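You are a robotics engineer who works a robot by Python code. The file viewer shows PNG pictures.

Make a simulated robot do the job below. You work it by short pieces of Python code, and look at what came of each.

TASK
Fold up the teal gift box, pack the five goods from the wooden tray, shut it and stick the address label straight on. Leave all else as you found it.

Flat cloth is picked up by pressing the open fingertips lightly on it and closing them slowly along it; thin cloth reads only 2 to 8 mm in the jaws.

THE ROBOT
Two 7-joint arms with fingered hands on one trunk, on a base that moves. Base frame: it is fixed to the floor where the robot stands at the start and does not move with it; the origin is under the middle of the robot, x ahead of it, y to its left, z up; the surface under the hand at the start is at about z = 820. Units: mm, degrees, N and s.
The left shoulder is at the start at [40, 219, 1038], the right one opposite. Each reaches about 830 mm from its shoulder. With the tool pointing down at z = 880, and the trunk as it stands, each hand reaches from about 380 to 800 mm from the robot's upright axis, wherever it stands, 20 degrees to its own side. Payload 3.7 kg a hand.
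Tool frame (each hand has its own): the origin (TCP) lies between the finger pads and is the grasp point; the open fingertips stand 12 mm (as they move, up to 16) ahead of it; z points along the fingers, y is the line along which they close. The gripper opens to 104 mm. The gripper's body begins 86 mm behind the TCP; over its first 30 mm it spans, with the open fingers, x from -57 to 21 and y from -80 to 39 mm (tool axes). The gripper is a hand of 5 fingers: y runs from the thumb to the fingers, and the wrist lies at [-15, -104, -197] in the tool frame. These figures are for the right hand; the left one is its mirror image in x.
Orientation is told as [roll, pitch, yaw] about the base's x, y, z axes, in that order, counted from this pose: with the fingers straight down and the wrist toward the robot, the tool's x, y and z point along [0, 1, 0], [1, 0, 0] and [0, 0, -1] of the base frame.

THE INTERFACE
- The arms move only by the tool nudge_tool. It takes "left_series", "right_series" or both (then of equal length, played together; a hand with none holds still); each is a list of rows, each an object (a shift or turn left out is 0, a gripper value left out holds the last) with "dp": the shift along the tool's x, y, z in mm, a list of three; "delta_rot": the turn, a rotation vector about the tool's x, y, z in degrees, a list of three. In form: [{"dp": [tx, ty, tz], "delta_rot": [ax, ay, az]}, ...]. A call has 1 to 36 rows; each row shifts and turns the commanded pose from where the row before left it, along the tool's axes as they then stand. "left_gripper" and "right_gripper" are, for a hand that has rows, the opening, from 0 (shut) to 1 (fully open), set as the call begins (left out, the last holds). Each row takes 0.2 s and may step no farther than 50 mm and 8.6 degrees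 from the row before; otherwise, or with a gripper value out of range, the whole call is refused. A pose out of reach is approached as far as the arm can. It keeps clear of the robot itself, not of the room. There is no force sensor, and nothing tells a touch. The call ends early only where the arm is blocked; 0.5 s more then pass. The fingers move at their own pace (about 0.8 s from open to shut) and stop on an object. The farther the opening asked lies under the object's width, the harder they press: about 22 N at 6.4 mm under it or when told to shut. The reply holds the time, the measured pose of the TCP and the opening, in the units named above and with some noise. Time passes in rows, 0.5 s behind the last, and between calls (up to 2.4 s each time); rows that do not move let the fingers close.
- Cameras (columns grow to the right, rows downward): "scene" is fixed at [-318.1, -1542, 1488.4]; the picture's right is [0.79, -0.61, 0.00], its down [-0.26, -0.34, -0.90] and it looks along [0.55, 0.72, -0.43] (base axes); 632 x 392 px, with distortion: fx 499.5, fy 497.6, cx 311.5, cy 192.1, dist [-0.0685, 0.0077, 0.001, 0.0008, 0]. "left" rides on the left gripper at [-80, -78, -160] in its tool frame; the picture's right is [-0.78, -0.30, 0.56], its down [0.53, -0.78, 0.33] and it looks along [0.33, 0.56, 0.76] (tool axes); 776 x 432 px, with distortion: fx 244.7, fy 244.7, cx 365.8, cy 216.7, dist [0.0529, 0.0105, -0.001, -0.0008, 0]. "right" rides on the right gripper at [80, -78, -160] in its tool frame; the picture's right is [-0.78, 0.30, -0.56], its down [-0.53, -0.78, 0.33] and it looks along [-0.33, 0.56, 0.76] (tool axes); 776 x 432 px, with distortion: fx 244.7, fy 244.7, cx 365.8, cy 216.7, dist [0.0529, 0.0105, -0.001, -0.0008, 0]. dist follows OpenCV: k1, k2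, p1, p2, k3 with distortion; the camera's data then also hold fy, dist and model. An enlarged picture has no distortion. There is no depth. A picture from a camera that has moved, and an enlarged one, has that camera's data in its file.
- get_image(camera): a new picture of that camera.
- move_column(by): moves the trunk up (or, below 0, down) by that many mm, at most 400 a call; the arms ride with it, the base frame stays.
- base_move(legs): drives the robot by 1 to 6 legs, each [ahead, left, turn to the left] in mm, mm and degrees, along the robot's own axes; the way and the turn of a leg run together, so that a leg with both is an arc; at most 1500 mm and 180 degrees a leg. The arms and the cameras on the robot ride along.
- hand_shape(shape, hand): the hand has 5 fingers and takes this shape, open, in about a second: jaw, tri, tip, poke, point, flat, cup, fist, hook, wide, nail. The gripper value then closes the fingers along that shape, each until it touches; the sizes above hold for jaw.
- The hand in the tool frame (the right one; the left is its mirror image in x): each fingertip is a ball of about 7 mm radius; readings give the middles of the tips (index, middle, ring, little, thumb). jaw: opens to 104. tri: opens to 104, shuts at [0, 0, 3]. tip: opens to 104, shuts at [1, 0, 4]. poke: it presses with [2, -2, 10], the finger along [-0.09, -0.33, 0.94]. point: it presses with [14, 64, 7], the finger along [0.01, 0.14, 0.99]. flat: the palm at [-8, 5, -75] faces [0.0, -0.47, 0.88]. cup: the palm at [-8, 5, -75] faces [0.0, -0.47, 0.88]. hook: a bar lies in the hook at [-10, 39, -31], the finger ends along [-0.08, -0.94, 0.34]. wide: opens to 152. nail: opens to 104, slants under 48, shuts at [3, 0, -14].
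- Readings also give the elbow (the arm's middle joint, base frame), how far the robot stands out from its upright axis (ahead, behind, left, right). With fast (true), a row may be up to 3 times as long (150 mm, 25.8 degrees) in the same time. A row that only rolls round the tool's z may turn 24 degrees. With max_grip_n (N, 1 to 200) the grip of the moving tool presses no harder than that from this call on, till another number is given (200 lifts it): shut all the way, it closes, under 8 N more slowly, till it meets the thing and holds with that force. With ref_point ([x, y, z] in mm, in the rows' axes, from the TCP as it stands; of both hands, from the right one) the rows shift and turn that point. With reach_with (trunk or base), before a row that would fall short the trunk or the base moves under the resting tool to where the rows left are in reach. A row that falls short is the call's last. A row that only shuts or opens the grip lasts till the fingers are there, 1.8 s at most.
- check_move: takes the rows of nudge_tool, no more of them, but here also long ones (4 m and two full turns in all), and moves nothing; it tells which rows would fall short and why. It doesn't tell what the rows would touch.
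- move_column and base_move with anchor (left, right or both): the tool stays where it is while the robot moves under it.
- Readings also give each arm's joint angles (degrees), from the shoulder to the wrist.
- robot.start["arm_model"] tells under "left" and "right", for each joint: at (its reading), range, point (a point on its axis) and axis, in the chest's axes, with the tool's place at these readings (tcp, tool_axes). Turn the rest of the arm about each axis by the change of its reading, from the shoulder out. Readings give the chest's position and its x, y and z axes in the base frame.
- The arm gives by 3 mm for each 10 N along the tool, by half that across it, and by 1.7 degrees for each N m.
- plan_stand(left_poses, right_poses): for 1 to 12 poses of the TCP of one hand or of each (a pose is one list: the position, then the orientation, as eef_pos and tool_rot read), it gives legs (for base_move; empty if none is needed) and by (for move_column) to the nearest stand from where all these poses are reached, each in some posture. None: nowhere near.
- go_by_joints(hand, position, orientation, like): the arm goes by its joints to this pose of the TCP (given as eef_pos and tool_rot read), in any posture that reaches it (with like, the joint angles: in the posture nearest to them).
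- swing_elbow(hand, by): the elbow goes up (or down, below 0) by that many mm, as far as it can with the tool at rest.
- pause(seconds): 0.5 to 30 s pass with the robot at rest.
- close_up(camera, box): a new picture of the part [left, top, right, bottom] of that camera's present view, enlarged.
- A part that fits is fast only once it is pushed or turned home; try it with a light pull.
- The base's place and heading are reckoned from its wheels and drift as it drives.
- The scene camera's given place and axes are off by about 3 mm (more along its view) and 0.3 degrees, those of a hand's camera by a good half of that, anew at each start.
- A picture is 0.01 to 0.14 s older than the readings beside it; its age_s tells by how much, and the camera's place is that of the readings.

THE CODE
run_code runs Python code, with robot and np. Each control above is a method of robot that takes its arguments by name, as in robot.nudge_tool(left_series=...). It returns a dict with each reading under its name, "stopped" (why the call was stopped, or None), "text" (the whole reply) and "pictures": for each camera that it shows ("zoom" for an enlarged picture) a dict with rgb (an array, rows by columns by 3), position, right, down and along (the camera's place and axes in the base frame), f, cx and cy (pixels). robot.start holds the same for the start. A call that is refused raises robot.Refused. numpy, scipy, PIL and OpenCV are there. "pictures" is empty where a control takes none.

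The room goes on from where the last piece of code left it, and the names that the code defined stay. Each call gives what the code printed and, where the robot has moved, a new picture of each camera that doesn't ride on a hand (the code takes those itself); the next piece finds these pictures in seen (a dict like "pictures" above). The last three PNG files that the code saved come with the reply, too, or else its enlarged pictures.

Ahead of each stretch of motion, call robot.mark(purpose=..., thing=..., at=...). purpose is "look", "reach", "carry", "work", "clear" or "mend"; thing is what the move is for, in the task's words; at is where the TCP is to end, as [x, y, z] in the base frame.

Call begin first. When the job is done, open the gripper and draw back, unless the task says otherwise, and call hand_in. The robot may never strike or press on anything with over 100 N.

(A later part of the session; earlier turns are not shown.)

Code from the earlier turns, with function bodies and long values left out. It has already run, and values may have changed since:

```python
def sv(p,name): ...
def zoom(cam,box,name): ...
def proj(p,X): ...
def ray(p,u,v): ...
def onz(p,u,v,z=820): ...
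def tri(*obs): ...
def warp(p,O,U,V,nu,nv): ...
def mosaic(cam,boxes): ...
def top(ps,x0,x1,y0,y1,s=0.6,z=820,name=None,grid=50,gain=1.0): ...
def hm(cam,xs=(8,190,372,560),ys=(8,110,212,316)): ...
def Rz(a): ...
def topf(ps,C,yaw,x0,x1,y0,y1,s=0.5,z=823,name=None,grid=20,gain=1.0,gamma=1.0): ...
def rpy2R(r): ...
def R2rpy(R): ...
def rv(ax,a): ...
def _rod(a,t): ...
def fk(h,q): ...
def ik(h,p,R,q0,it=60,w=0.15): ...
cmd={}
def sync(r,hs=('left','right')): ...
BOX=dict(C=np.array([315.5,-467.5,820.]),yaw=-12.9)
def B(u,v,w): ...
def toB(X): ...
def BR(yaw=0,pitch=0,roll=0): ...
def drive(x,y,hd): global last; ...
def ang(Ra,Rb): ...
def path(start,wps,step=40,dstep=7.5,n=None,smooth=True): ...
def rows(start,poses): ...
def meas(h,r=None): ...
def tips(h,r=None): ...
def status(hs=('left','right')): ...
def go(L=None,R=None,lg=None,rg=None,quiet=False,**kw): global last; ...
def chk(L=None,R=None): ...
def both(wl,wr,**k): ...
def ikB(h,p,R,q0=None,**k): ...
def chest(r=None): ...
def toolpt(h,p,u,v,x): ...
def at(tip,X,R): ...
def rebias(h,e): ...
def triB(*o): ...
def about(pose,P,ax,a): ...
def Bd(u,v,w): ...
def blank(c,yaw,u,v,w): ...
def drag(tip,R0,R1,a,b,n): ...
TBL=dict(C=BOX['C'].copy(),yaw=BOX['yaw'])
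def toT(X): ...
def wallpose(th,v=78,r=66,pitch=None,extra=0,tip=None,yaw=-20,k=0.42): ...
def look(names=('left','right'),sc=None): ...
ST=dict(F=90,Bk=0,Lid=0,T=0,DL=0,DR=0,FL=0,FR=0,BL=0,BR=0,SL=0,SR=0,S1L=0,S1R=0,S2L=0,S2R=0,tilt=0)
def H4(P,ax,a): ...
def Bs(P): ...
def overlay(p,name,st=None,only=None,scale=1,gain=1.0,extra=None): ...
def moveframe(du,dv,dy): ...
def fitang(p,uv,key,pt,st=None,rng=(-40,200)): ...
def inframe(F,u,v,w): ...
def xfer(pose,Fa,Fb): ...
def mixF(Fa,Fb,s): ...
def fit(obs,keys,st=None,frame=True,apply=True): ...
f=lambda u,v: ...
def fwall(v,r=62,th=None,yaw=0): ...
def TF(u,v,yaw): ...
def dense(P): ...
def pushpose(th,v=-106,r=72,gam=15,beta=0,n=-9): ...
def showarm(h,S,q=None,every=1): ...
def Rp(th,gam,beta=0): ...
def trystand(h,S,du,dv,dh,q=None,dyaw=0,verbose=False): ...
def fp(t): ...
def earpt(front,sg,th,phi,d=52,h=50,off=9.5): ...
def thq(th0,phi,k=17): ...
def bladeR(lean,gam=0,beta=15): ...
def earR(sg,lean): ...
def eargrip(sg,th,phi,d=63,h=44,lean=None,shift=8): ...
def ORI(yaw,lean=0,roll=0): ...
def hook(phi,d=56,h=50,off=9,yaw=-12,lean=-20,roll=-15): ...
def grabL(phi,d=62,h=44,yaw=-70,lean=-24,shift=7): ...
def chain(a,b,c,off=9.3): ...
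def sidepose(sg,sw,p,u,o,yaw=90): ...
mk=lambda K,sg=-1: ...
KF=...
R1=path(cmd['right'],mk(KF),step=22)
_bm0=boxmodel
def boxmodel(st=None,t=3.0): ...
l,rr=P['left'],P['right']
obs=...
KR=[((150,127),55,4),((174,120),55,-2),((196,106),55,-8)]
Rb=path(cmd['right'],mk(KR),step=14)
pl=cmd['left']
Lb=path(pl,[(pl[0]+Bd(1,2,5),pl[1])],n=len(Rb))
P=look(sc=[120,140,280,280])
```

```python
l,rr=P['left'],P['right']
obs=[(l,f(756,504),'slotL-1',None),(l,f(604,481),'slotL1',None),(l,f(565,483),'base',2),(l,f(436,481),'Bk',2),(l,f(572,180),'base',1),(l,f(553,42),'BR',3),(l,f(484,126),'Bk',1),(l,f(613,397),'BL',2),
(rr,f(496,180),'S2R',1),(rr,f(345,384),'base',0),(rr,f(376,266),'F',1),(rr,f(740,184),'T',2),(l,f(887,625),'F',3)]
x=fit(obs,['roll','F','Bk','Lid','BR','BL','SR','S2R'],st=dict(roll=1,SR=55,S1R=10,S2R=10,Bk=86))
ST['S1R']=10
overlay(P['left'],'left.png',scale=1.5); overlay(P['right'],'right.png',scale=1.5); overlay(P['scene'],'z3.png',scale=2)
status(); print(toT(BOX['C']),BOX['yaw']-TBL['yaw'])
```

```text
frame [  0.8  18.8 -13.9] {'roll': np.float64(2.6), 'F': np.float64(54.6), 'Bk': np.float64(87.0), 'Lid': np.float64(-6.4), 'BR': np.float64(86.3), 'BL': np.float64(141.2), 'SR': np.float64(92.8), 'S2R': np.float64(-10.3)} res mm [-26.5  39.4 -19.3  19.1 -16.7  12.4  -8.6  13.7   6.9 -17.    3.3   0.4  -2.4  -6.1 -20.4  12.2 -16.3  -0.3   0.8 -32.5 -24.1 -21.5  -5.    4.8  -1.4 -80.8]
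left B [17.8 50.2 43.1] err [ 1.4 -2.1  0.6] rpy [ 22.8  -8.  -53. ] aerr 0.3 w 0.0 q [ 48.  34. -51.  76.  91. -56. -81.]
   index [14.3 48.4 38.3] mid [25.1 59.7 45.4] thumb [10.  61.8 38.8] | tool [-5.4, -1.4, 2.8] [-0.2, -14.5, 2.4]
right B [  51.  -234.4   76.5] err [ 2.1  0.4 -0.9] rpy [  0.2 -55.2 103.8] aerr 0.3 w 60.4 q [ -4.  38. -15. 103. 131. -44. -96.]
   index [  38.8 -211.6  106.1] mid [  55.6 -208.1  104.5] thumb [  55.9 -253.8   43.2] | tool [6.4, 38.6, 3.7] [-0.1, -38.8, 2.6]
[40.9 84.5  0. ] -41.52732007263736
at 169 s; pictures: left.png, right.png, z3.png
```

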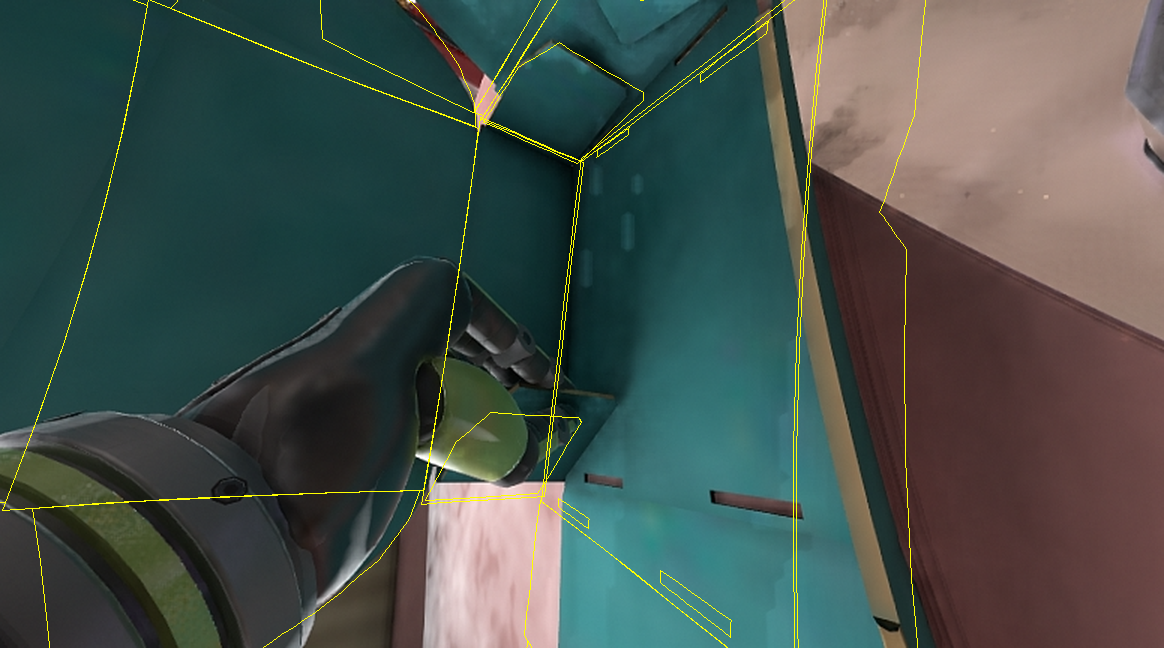

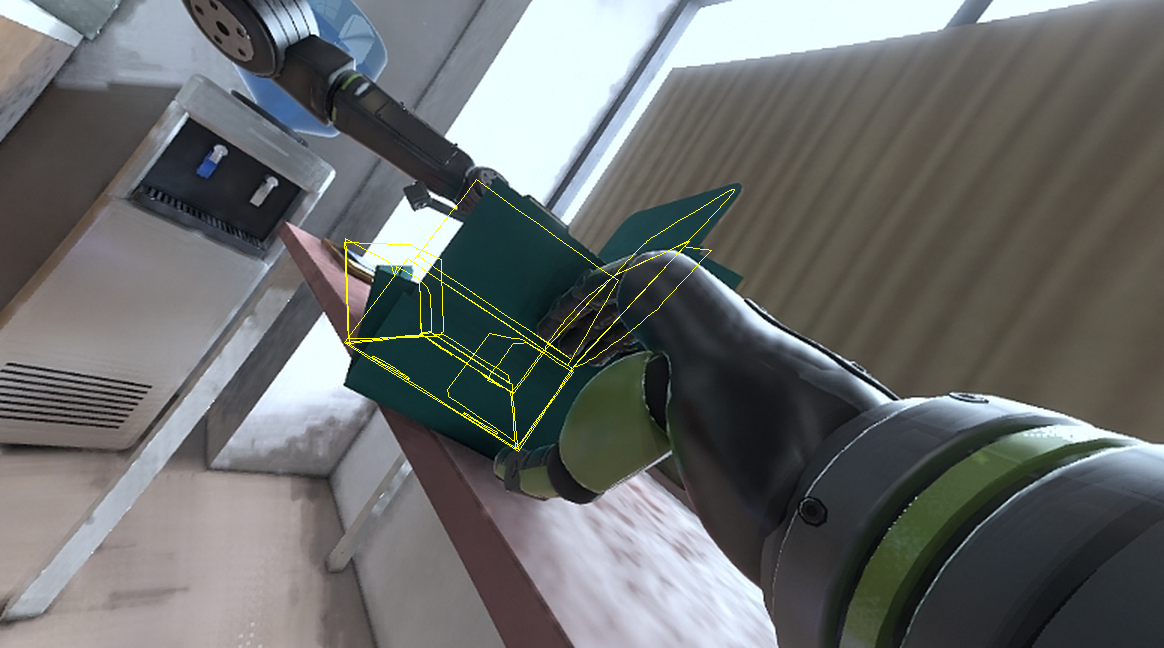

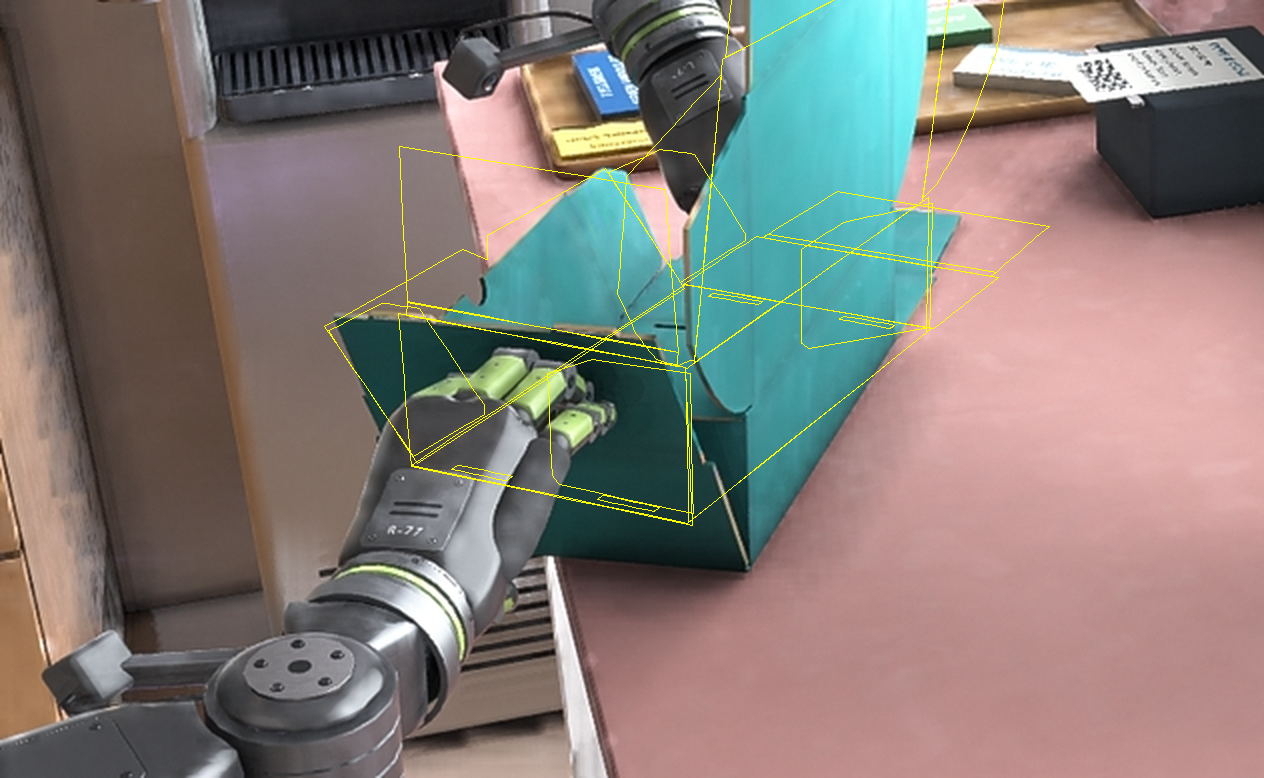

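```python
obs[-1]=(l,f(887,625),'F',5)
x=fit(obs,['roll','F','Bk','Lid','BR','BL','SR','S2R'],st=dict(roll=1,SR=55,S1R=5,S2R=5,Bk=86,F=72))
ST['S1R']=5
overlay(P['left'],'left.png',scale=1.5); overlay(P['right'],'right.png',scale=1.5); overlay(P['scene'],'z3.png',scale=2)
status(); print(toT(BOX['C']),BOX['yaw']-TBL['yaw'])
```

```text
frame [  2.7 -30.2  12.2] {'roll': np.float64(0.0), 'F': np.float64(70.6), 'Bk': np.float64(85.9), 'Lid': np.float64(2.5), 'BR': np.float64(84.6), 'BL': np.float64(127.5), 'SR': np.float64(66.8), 'S2R': np.float64(-5.7)} res mm [ -1.5   1.6  -0.6   1.1  -0.    3.3   1.7   0.8   2.1 -12.1   0.3   0.    0.4   1.2  -0.2   0.1   2.4   2.    1.5   3.    1.8   3.1   0.5  -0.5   1.4   1.6]
left B [31.8 75.3 43.1] err [ 0.9 -2.3  0.6] rpy [ 22.8  -8.  -65.2] aerr 0.3 w 0.0 q [ 48.  34. -51.  76.  91. -56. -81.]
   index [28.  74.4 38.3] mid [40.9 83.1 45.4] thumb [26.6 88.4 38.8] | tool [-5.4, -1.4, 2.8] [-0.2, -14.5, 2.4]
right B [   4.1 -209.8   76.5] err [ 2.1 -0.1 -0.9] rpy [  0.2 -55.2  91.6] aerr 0.3 w 60.4 q [ -4.  38. -15. 103. 131. -44. -96.]
   index [  -3.  -185.   106.1] mid [  14.2 -185.   104.5] thumb [   4.8 -229.8   43.2] | tool [6.4, 38.6, 3.7] [-0.1, -38.8, 2.6]
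[22.9 60.1  0. ] -29.324318244210616
at 169 s; pictures: left.png, right.png, z3.png
```

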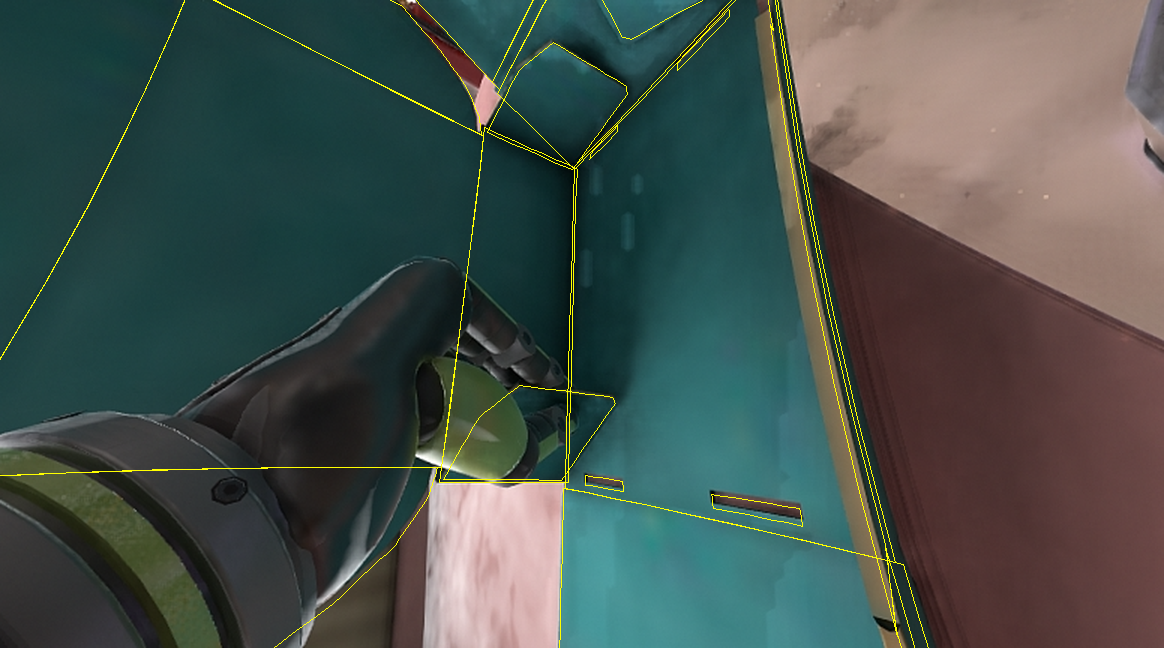

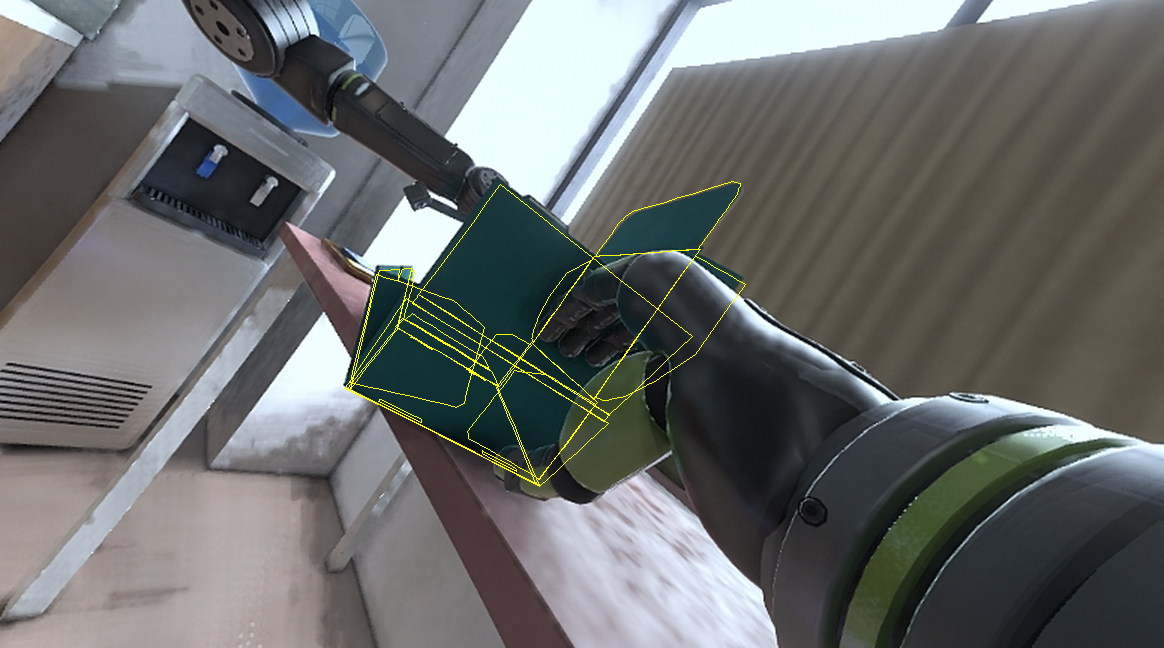

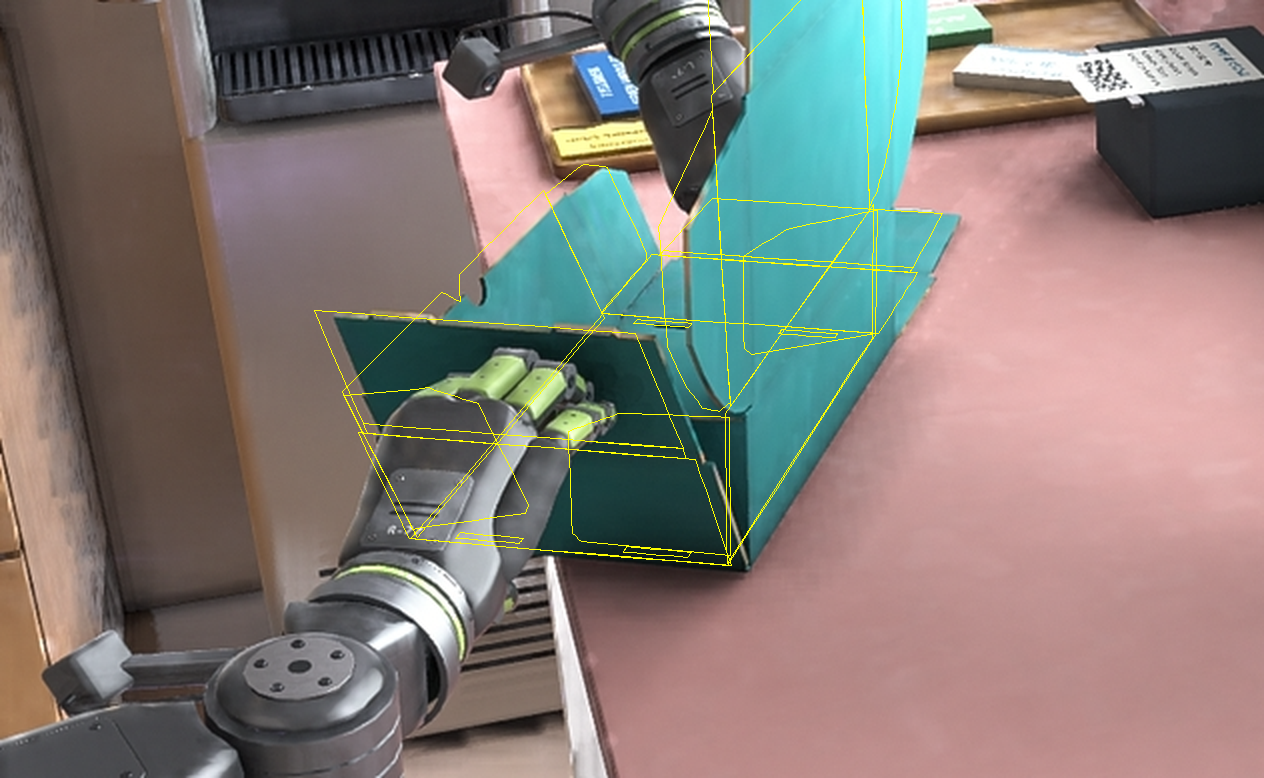

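```python
def ipose(u,s,w,g,p,o,sg=-1,x=6,roll=0):
    return at(np.array([-sg*x,7+52*o,3.5]),B(u,sg*s,w),ORI(0,0,roll)@rpy2R([0,0,0]).T@rpy2R([0,-p,-sg*g]))
def handpts(o,m=1):
    y=7+52*o; yp=28+0.42*y
    d={'i':(6,y,3.5),'iD':(6,y+3.5,-8),'iP':(6,yp,-33),'m':(-11,y,4.5),'mP':(-11,yp+9,-40),'r':(-28,y,0.4),'rP':(-28,yp+4,-42),'l':(-43,y+1,-15),'t':(0,-y-1,3),'tI':(0,-y-4,-17),'tM':(0,-45,-60),'palmI':(14,20,-82),'palmL':(-48,20,-85),'cam':(80,-78,-160),'wr':(-15,-104,-197)}
    return {k:np.array([m*v[0],v[1],v[2]],float) for k,v in d.items()}
def showpts(S,o,keys=('i','r','t'),m=1,every=1):
    H=handpts(o,m)
    for i,(p,R_) in enumerate(S):
        if i%every==0 or i==len(S)-1: print(i,*[(k,toB(p+R_@H[k]).round().astype(int).tolist()) for k in keys])
K1=[(-10,156,132,80,52),(-22,127,141,62,47),(-32,100,139,42,40),(-36,79,130,29,36),(-36,67,118,26,33)]
S1=path(cmd['right'],[ipose(*k,1.0) for k in K1],step=25,dstep=7)
S2=path(S1[-1],[ipose(-36,60,98,35,31,0.87),ipose(-35,56,83,42,29,0.75)],step=12)
r=chk(None,S1+S2); showarm('right',S1+S2,every=2); showpts(S1,1.0,('i','r','t','palmI','cam'))
```

```text
every row is in reach
right fingertips at the last pose, as now bent (base frame): [[129.0, -380.0, 899.0], [126.0, -397.0, 898.0], [125.0, -414.0, 903.0], [119.0, -427.0, 914.0], [61.0, -381.0, 862.0]]
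0 [  -4. -203.   83.] [ -9.  32.  -9. 110. 116. -40. -86.] 0.0 elbow [-474. -380.  119.] wrist [-191. -306.  117.]
2 [ -20. -185.   93.] [-13.  36. -19. 122.  87. -15. -58.] 0.0 elbow [-488. -398.  132.] wrist [-233. -254.  140.]
4 [ -38. -166.  101.] [-21.  11. -13. 131.  38. -28. -31.] 0.0 elbow [-541. -273.   92.] wrist [-267. -191.  160.]
6 [ -54. -147.  103.] [-24.   0. -22. 134.  -3. -32.  -6.] 0.0 elbow [-559. -207.   93.] wrist [-290. -127.  178.]
8 [ -69. -126.  103.] [-17.   2. -41. 131. -46. -48.  33.] 0.0 elbow [-524. -212.   81.] wrist [-300.  -57.  192.]
10 [-80. -95.  89.] [ -2.   0. -55. 121. -57. -73.  50.] 0.0 elbow [-446. -201.   72.] wrist [-289.   13.  197.]
12 [-69. -91.  71.] [  3.   9. -54. 122. -40. -68.  46.] 0.0 elbow [-421. -248.   75.] wrist [-268.  -25.  188.]
13 [-62. -89.  64.] [  5.  12. -53. 122. -32. -65.  44.] 0.0 elbow [-406. -269.   79.] wrist [-254.  -42.  186.]
0 ('i', [-7, -164, 128]) ('r', [26, -169, 130]) ('t', [-7, -236, 33]) ('palmI', [-23, -255, 148]) ('cam', [-98, -371, 116])
1 ('i', [-10, -155, 132]) ('r', [23, -164, 134]) ('t', [-18, -229, 39]) ('palmI', [-35, -243, 155]) ('cam', [-123, -351, 126])
2 ('i', [-14, -145, 136]) ('r', [18, -157, 138]) ('t', [-31, -220, 45]) ('palmI', [-48, -229, 161]) ('cam', [-147, -328, 136])
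3 ('i', [-19, -135, 140]) ('r', [12, -150, 142]) ('t', [-44, -210, 51]) ('palmI', [-61, -214, 167]) ('cam', [-170, -302, 146])
4 ('i', [-23, -125, 141]) ('r', [6, -144, 143]) ('t', [-57, -200, 55]) ('palmI', [-73, -199, 171]) ('cam', [-191, -275, 154])
5 ('i', [-26, -117, 141]) ('r', [1, -138, 143]) ('t', [-70, -190, 58]) ('palmI', [-83, -184, 175]) ('cam', [-208, -248, 162])
6 ('i', [-29, -109, 140]) ('r', [-4, -133, 143]) ('t', [-82, -179, 61]) ('palmI', [-91, -169, 177]) ('cam', [-223, -220, 169])
7 ('i', [-32, -101, 139]) ('r', [-10, -127, 142]) ('t', [-94, -167, 63]) ('palmI', [-99, -153, 179]) ('cam', [-236, -190, 175])
8 ('i', [-34, -92, 137]) ('r', [-15, -121, 139]) ('t', [-106, -153, 63]) ('palmI', [-106, -136, 179]) ('cam', [-246, -158, 180])
9 ('i', [-36, -82, 132]) ('r', [-20, -112, 134]) ('t', [-115, -136, 61]) ('palmI', [-110, -117, 177]) ('cam', [-252, -124, 182])
10 ('i', [-36, -67, 118]) ('r', [-23, -98, 121]) ('t', [-123, -116, 54]) ('palmI', [-111, -95, 168]) ('cam', [-252, -90, 181])
at 169 s; pictures: scene
```

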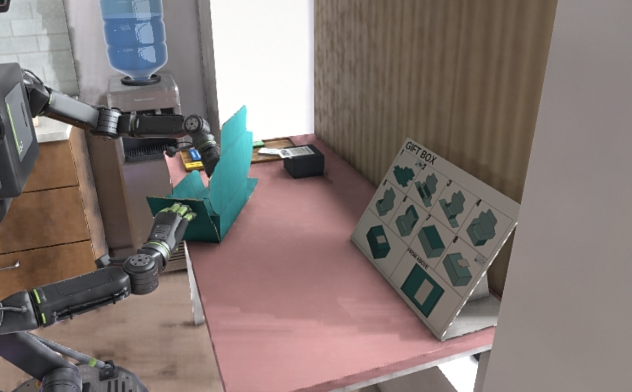

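```python
robot.mark(purpose='work',thing='right side wall of the gift box',at=[float(x) for x in S1[-1][0]])
go(None,S1[:5],rg=1.0); status(('left',))
P=look(sc=[120,140,280,280])
ST.update(SR=88,S1R=10,S2R=10,FR=90)
overlay(P['left'],'left.png',scale=1.5); overlay(P['right'],'right.png',scale=1.5)
```

```text
right B [ -38.7 -165.2  100.2] err [-0.4  0.7 -0.4] rpy [  0.3 -46.6  60.6] aerr 0.2 w 99.0 q [ 12.  50. -60. 130. 134.  34. -98.]
   index [ -23.1 -125.7  140.1] mid [  -7.1 -132.3  140.4] thumb [ -58.7 -201.4   55.3] | tool [5.7, 57.9, 3.2] [-0.4, -61.0, 0.8]
left B [30.  75.3 43.4] err [-1.  -2.4  0.9] rpy [ 22.7  -8.  -65.1] aerr 0.4 w 0.0 q [ 48.  34. -51.  76.  91. -56. -81.]
   index [26.1 74.3 38.6] mid [37.2 82.9 44.7] thumb [24.7 88.3 39.1] | tool [-5.4, -1.4, 2.8] [-0.2, -14.5, 2.4]
at 171 s; pictures: scene, z3.png, left.png, right.png
```

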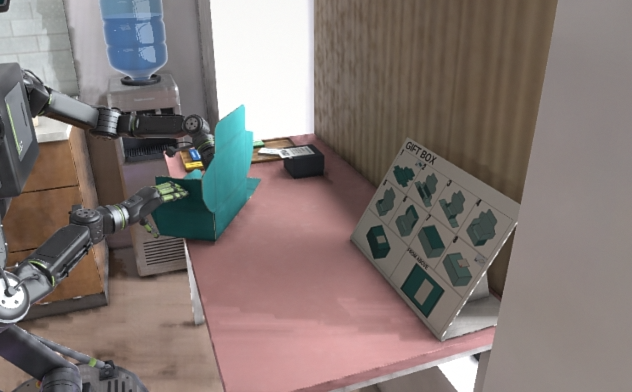

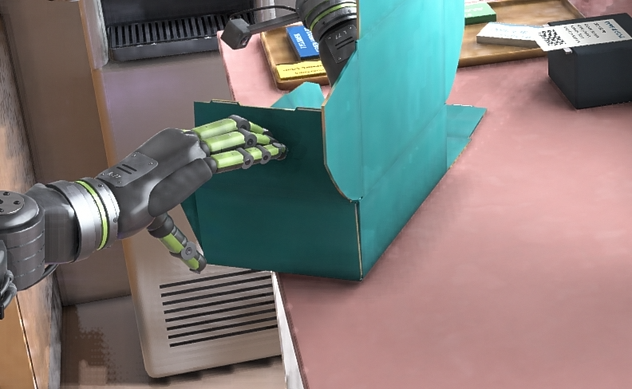

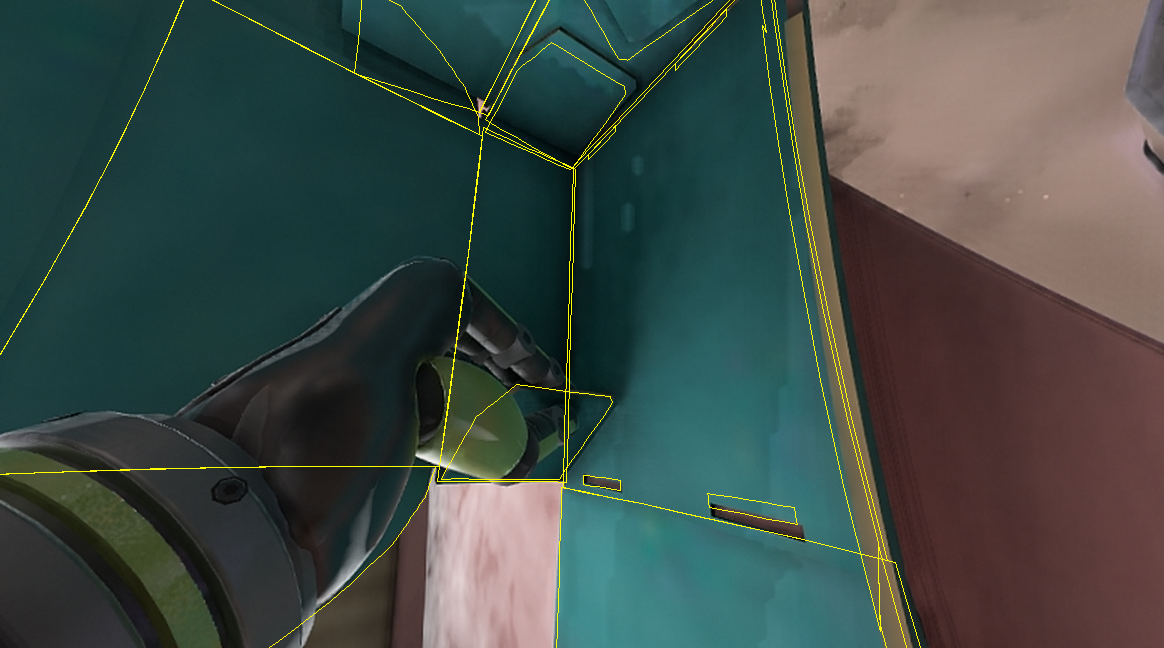

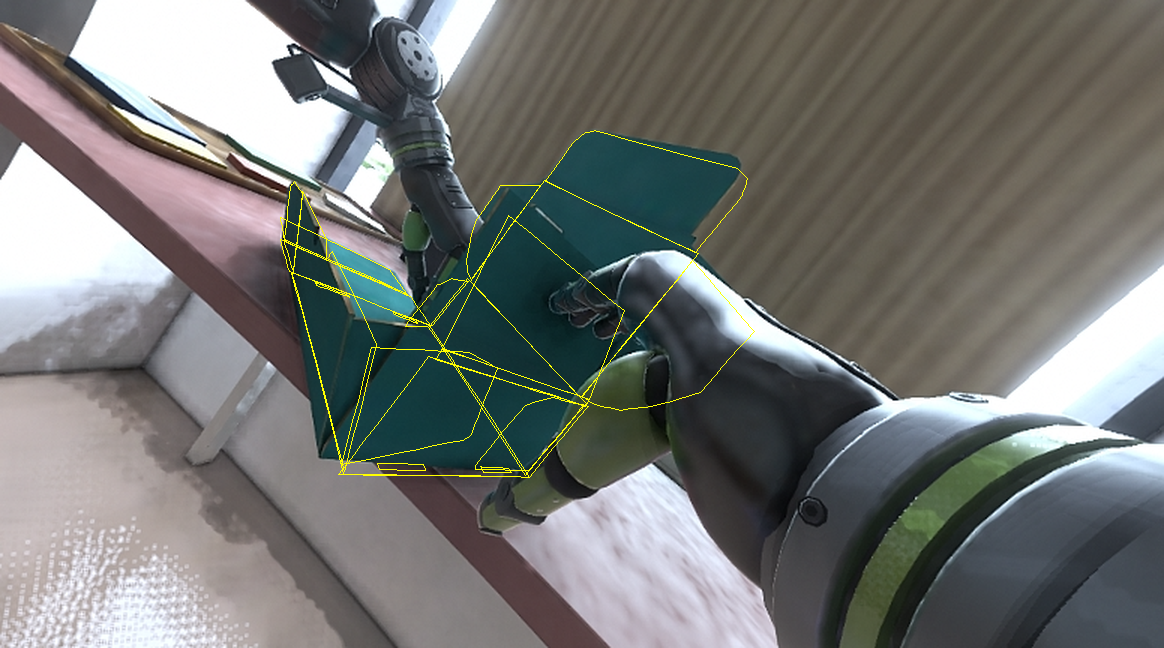

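```python
l,rr=P['left'],P['right']
obs=[(l,f(757,523),'slotL-1',None),(l,f(603,484),'slotL1',None),(l,f(563,484),'base',2),(l,f(436,483),'Bk',2),(l,f(561,30),'BR',3),(l,f(342,28),'S2R',2),(l,f(613,397),'BL',2),
(rr,f(512,187),'S2R',1),(rr,f(320,456),'base',0),(rr,f(352,317),'F',1),(rr,f(417,323),'SR',1),(rr,f(738,157),'T',3)]
x=fit(obs,['roll','F','Bk','Lid','BR','BL','SR','S2R'],st=dict(roll=1,SR=88,S1R=8,S2R=8))
ST['S1R']=8
overlay(P['left'],'left.png',scale=1.5); overlay(P['right'],'right.png',scale=1.5)
status(); print(toT(BOX['C']),BOX['yaw']-TBL['yaw'])
```

```text
frame [-6.8  1.9 -2.6] {'roll': np.float64(1.5), 'F': np.float64(70.1), 'Bk': np.float64(88.1), 'Lid': np.float64(-2.2), 'BR': np.float64(90.8), 'BL': np.float64(128.9), 'SR': np.float64(89.2), 'S2R': np.float64(-1.9)} res mm [-1.7 -1.3 -0.7 -0.9  0.7  0.6  1.5  0.  -0.9 -0.1 -1.7 -0.6  1.  -0.5 -1.1  0.8  2.   0.1  0.1 -0.9 -4.2  3.  -3.3  0.9]
left B [33.4 75.  43.4] err [-0.8 -2.4  0.9] rpy [ 22.7  -8.  -62.5] aerr 0.4 w 0.0 q [ 48.  34. -51.  76.  91. -56. -81.]
   index [29.6 73.9 38.6] mid [40.3 82.9 44.7] thumb [27.6 87.8 39.1] | tool [-5.4, -1.4, 2.8] [-0.2, -14.5, 2.4]
right B [ -24.5 -168.3  100.2] err [-0.4  0.7 -0.4] rpy [  0.3 -46.6  63.2] aerr 0.2 w 99.0 q [ 12.  50. -60. 130. 134.  34. -98.]
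   index [ -10.6 -128.2  140.1] mid [   5.7 -134.1  140.4] thumb [ -42.8 -205.4   55.3] | tool [5.7, 57.9, 3.2] [-0.4, -61.0, 0.8]
[17.9 65.   0. ] -31.875183374594286
at 171 s; pictures: left.png, right.png
```

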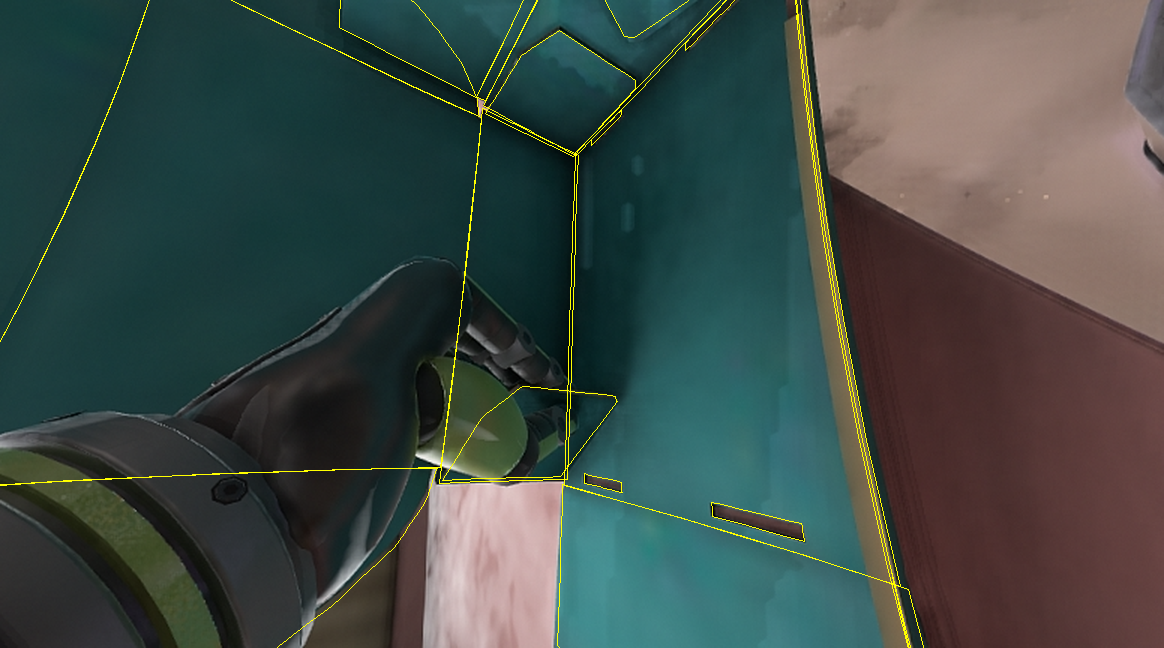

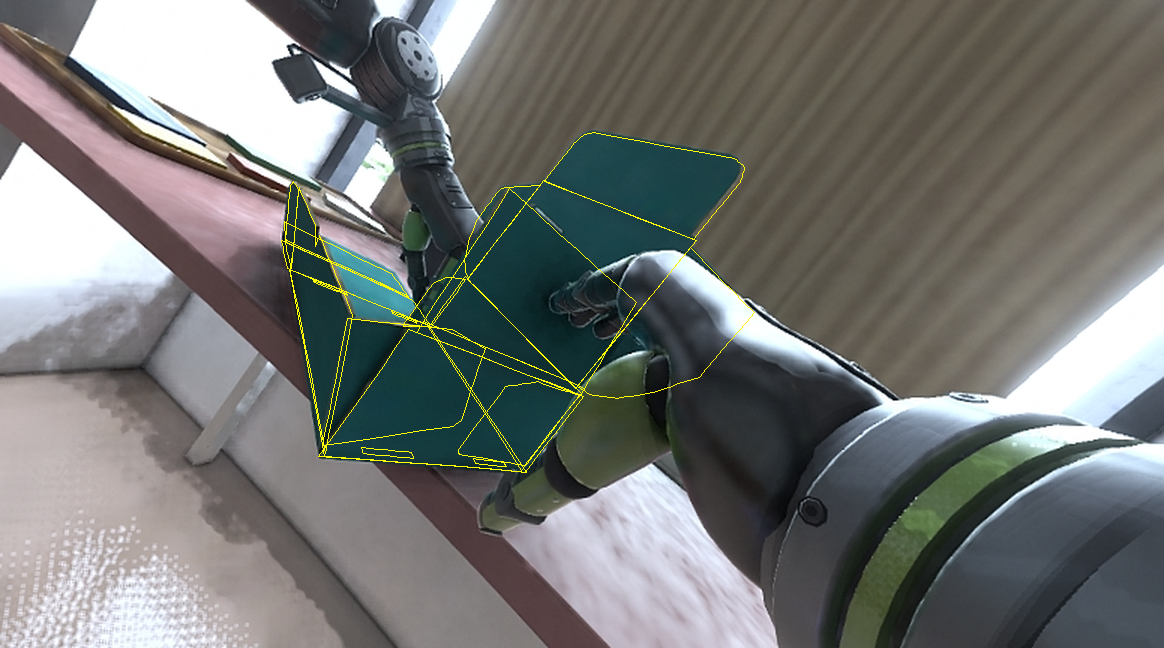

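```python
ST['roll']=0
K1=[(-14,119,141,59,45),(-27,110,141,50,42),(-36,98,139,41,40),(-38,79,130,29,36),(-38,68,119,26,33)]
S1=path(cmd['right'],[ipose(*k,1.0) for k in K1],step=18,dstep=6)
pl=cmd['left']; Lp=[(pl[0]+Bd(-0.5,0,-2),pl[1]),(pl[0]+Bd(-1.5,0,-7),pl[1]),(pl[0]+Bd(-1.5,0,-10),pl[1])]
showpts(S1,1.0,('i','t'))
n=len(S1)-3
go(Lp,S1[:n])
P=look(sc=[120,140,280,280])
ST.update(SR=90,S1R=20,S2R=20,Bk=90.5)
overlay(P['left'],'left.png',scale=1.5); overlay(P['right'],'right.png',scale=1.5)
```

```text
0 ('i', [-15, -117, 141]) ('t', [-55, -193, 58])
1 ('i', [-24, -113, 141]) ('t', [-73, -186, 61])
2 ('i', [-31, -106, 140]) ('t', [-88, -175, 62])
3 ('i', [-36, -98, 139]) ('t', [-101, -162, 63])
4 ('i', [-38, -90, 136]) ('t', [-111, -149, 63])
5 ('i', [-38, -80, 131]) ('t', [-119, -133, 61])
6 ('i', [-38, -68, 119]) ('t', [-125, -117, 55])
left B [33.9 75.9 38.9] err [ 1.1 -1.5  6.4] rpy [ 23.2  -8.1 -62.6] aerr 0.6 w 0.0 q [ 47.  34. -51.  76.  91. -55. -82.]
   index [30.  75.9 34.4] mid [41.2 85.2 40.9] thumb [27.1 89.4 35.1] | tool [-4.8, -2.3, 2.5] [-0.5, -15.4, 1.6]
right B [ -68.1 -131.4  103.9] err [-0.1  2.1  0.2] rpy [  0.1 -40.6  40.4] aerr 0.8 w 98.7 q [   9.   23.  -68.  131.  130.   73. -118.]
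   index [-36.7 -97.9 139.5] mid [ -24.  -109.   139.3] thumb [-102.7 -161.4   63.6] | tool [5.2, 57.9, 2.7] [-0.4, -61.0, 0.8]
at 172 s; pictures: scene, z3.png, left.png, right.png
```

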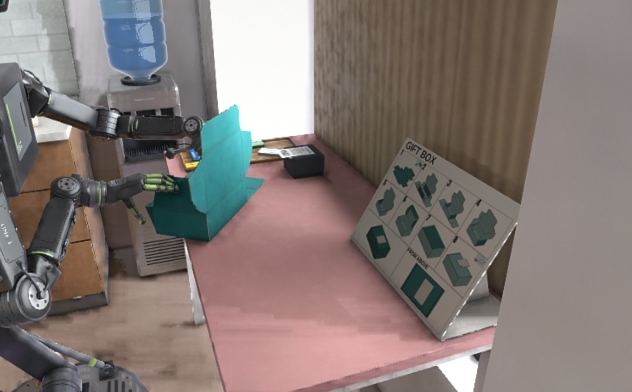

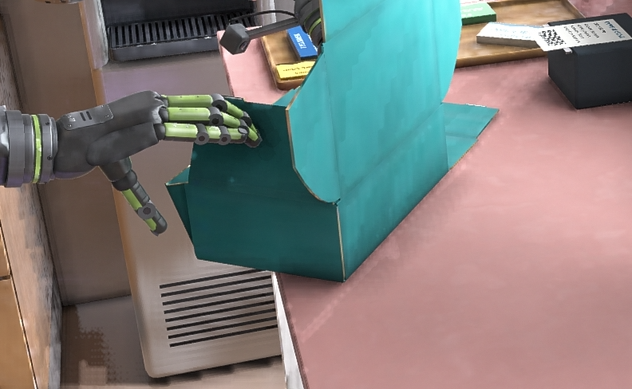

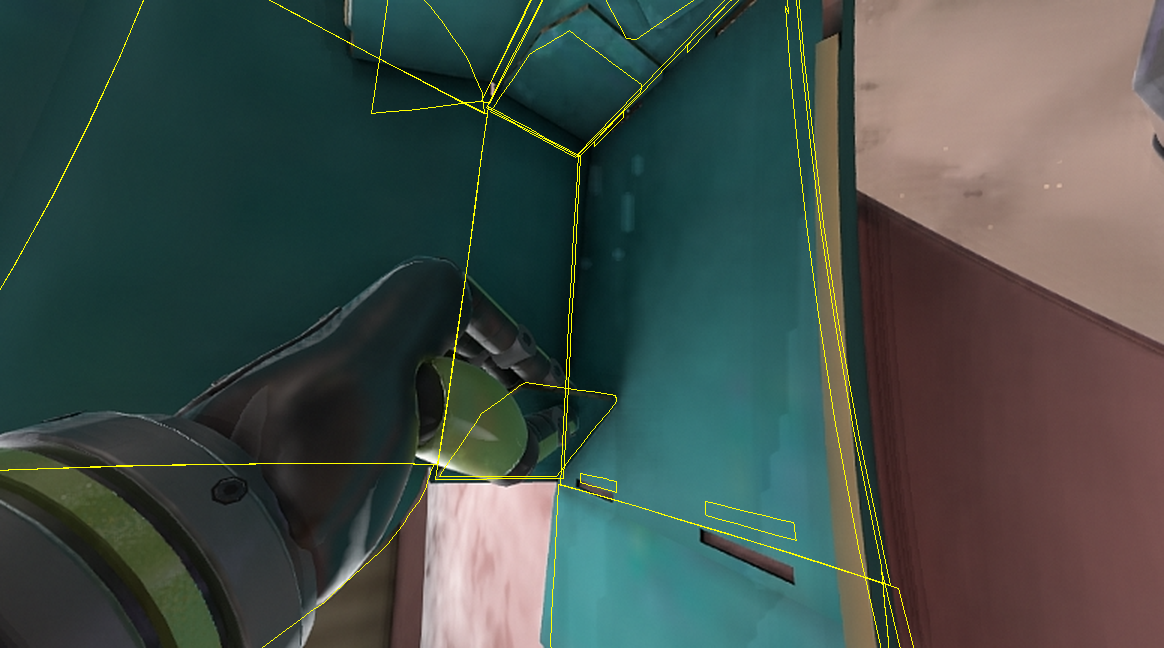

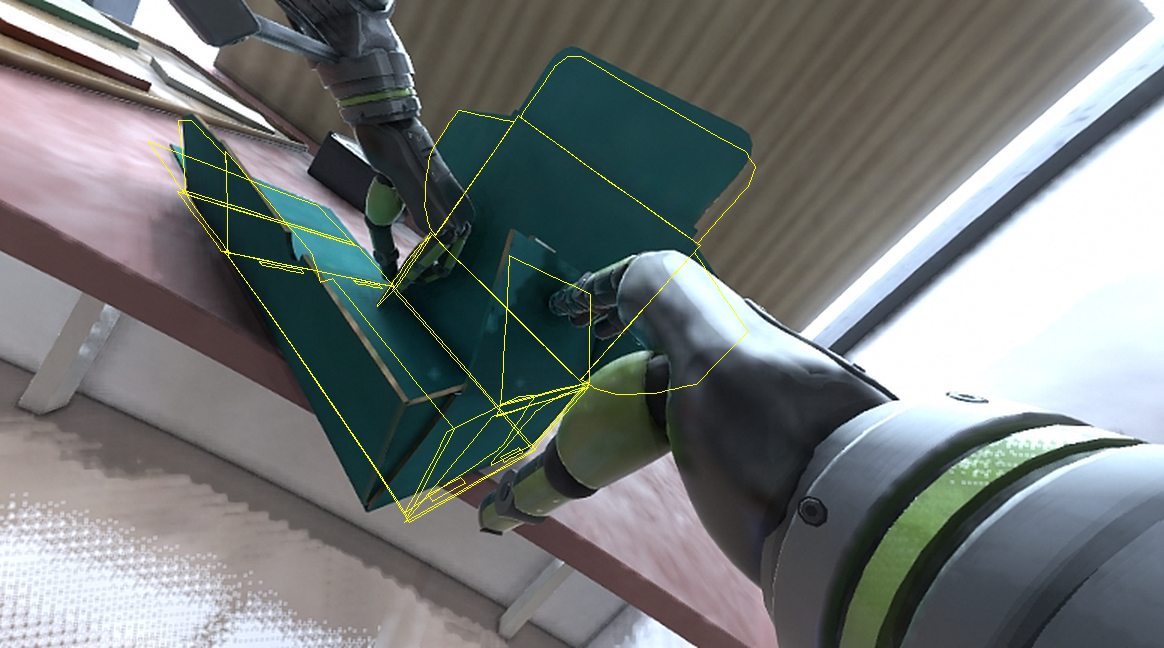

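```python
l,rr=P['left'],P['right']
obs=[(l,f(748,556),'slotL-1',None),(l,f(595,491),'slotL1',None),(l,f(557,484),'base',2),(l,f(430,483),'Bk',2),(l,f(589,6),'BR',3),(l,f(351,57),'S2R',2),(l,f(616,399),'BL',2),
(rr,f(513,231),'S2R',1),(rr,f(367,511),'base',0),(rr,f(405,401),'F',1),(rr,f(468,392),'SR',1),(rr,f(572,47),'T',5),(rr,f(193,116),'FL',3)]
x=fit(obs,['roll','F','Bk','Lid','BR','BL','SR','S2R'],st=dict(roll=1,SR=88,S1R=15,S2R=15))
ST['S1R']=15
overlay(P['left'],'left.png',scale=1.5); overlay(P['right'],'right.png',scale=1.5)
status(); print(toT(BOX['C']),BOX['yaw']-TBL['yaw'])
```

```text
frame [-7.9  7.8 -4.9] {'roll': np.float64(0.5), 'F': np.float64(71.7), 'Bk': np.float64(91.2), 'Lid': np.float64(-1.8), 'BR': np.float64(89.9), 'BL': np.float64(132.0), 'SR': np.float64(88.2), 'S2R': np.float64(13.7)} res mm [-2.3 -1.4 -0.4 -1.3  0.4  0.5  2.2 -0.4 -0.3 -0.   0.9 -0.6 -0.9  0.5 -0.4  0.2  0.9 -0.3  1.7  0.  -5.7  3.5 -8.7  4.2 -2.   2.6]
left B [35.8 71.4 38.9] err [ 1.2 -1.4  6.4] rpy [ 23.2  -8.1 -57.7] aerr 0.6 w 0.0 q [ 47.  34. -51.  76.  91. -55. -82.]
   index [32.  71.  34.4] mid [42.3 81.3 40.9] thumb [27.9 84.2 35.1] | tool [-4.8, -2.3, 2.5] [-0.5, -15.4, 1.6]
right B [ -48.  -143.9  103.9] err [-0.3  2.   0.2] rpy [  0.1 -40.6  45.3] aerr 0.8 w 98.7 q [   9.   23.  -68.  131.  130.   73. -118.]
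   index [ -19.6 -107.8  139.5] mid [  -6.  -117.8  139.3] thumb [ -80.  -176.7   63.6] | tool [5.2, 57.9, 2.7] [-0.4, -61.0, 0.8]
[15.3 75.9  0. ] -36.78476449464283
at 172 s; pictures: left.png, right.png
```

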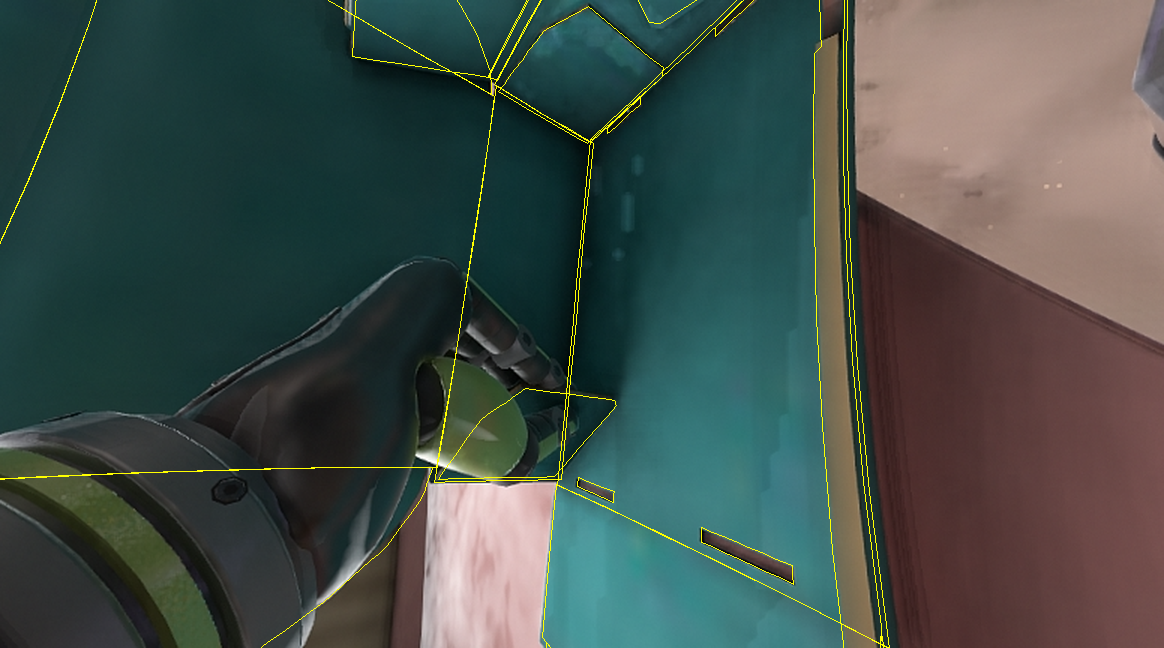

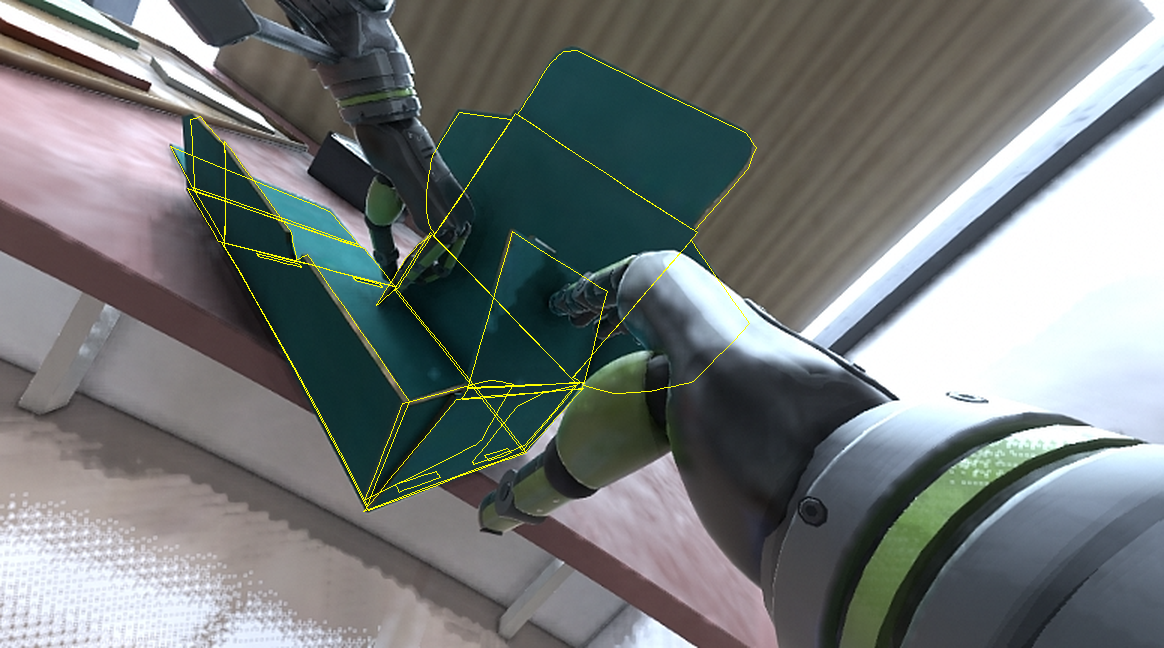

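```python
ST['roll']=0
K1=[(-21,101,138,34,36),(-22,92,135,23,32),(-23,80,128,18,31),(-23,69,118,18,31)]
S1=path(cmd['right'],[ipose(*k,1.0) for k in K1],step=18,dstep=6)
showpts(S1,1.0,('i','t','palmI','cam','wr'))
r=chk(None,S1); showarm('right',S1)
```

```text
0 ('i', [-20, -105, 139]) ('t', [-88, -170, 66]) ('palmI', [-89, -153, 182]) ('cam', [-227, -183, 183]) ('wr', [-198, -284, 196])
1 ('i', [-21, -101, 138]) ('t', [-96, -161, 68]) ('palmI', [-93, -142, 184]) ('cam', [-233, -159, 189]) ('wr', [-214, -261, 203])
2 ('i', [-21, -98, 137]) ('t', [-105, -151, 70]) ('palmI', [-95, -130, 186]) ('cam', [-237, -134, 195]) ('wr', [-227, -238, 211])
3 ('i', [-22, -93, 135]) ('t', [-112, -139, 72]) ('palmI', [-97, -118, 187]) ('cam', [-238, -107, 200]) ('wr', [-237, -211, 218])
4 ('i', [-23, -82, 129]) ('t', [-118, -120, 68]) ('palmI', [-99, -99, 182]) ('cam', [-238, -76, 198]) ('wr', [-247, -180, 217])
5 ('i', [-23, -69, 118]) ('t', [-118, -106, 57]) ('palmI', [-99, -85, 171]) ('cam', [-238, -61, 188]) ('wr', [-248, -164, 206])
every row is in reach
right fingertips at the last pose, as now bent (base frame): [[128.0, -372.0, 938.0], [119.0, -387.0, 938.0], [107.0, -399.0, 941.0], [88.0, -404.0, 956.0], [41.0, -316.0, 879.0]]
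0 [ -53. -141.  105.] [   4.   15.  -64.  129.  127.   76. -123.] 0.0 elbow [-416. -283.   81.] wrist [-314.  -33.  196.]
1 [ -58. -135.  106.] [   1.    7.  -62.  126.  123.   79. -126.] 0.0 elbow [-430. -241.   73.] wrist [-313.   -5.  203.]
2 [ -63. -128.  106.] [  -0.    1.  -61.  123.  118.   82. -128.] 0.0 elbow [-438. -203.   72.] wrist [-309.   22.  211.]
3 [ -67. -119.  107.] [   1.   -5.  -61.  118.  115.   87. -127.] 0.0 elbow [-433. -172.   75.] wrist [-302.   49.  218.]
4 [ -71. -104.  102.] [   4.   -9.  -62.  112.  113.   93. -123.] 0.0 elbow [-416. -148.   81.] wrist [-290.   80.  217.]
5 [-71. -91.  91.] [   6.  -10.  -63.  107.  114.   93. -120.] 0.0 elbow [-404. -144.   83.] wrist [-282.   93.  206.]
at 172 s; pictures: scene
```

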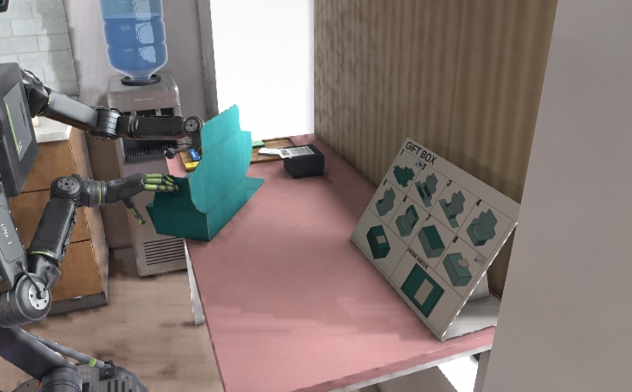

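```python
K1=[(-21,102,138,33,36),(-23,94,136,21,32),(-24,81,128,17,31),(-24,70,118,18,31)]
S1=path(cmd['right'],[ipose(*k,1.0) for k in K1],step=18,dstep=5.5)
go(None,S1); status(('left',))
P=look()
ST.update(SR=90,S1R=35,S2R=35)
overlay(P['left'],'left.png',scale=1.5); overlay(P['right'],'right.png',scale=1.5)
```

```text
right B [-71.9 -91.7  92.2] err [0.1 0.1 1.6] rpy [ -0.  -31.6  17.4] aerr 0.9 w 96.6 q [  16.   -7.  -70.  107.  122.  104. -114.]
   index [-25.8 -71.1 120.1] mid [-17.8 -86.9 119.7] thumb [-120.9 -107.5   59.6] | tool [5.9, 57.3, 2.5] [-0.4, -61.0, 0.8]
left B [35.1 71.5 38.4] err [ 0.5 -1.3  5.9] rpy [ 23.2  -8.1 -57.7] aerr 0.6 w 0.0 q [ 47.  34. -51.  76.  91. -55. -82.]
   index [31.3 71.1 33.9] mid [42.5 81.  41.1] thumb [27.2 84.3 34.6] | tool [-4.8, -2.3, 2.5] [-0.5, -15.4, 1.6]
at 175 s; pictures: scene, left.png, right.png
```

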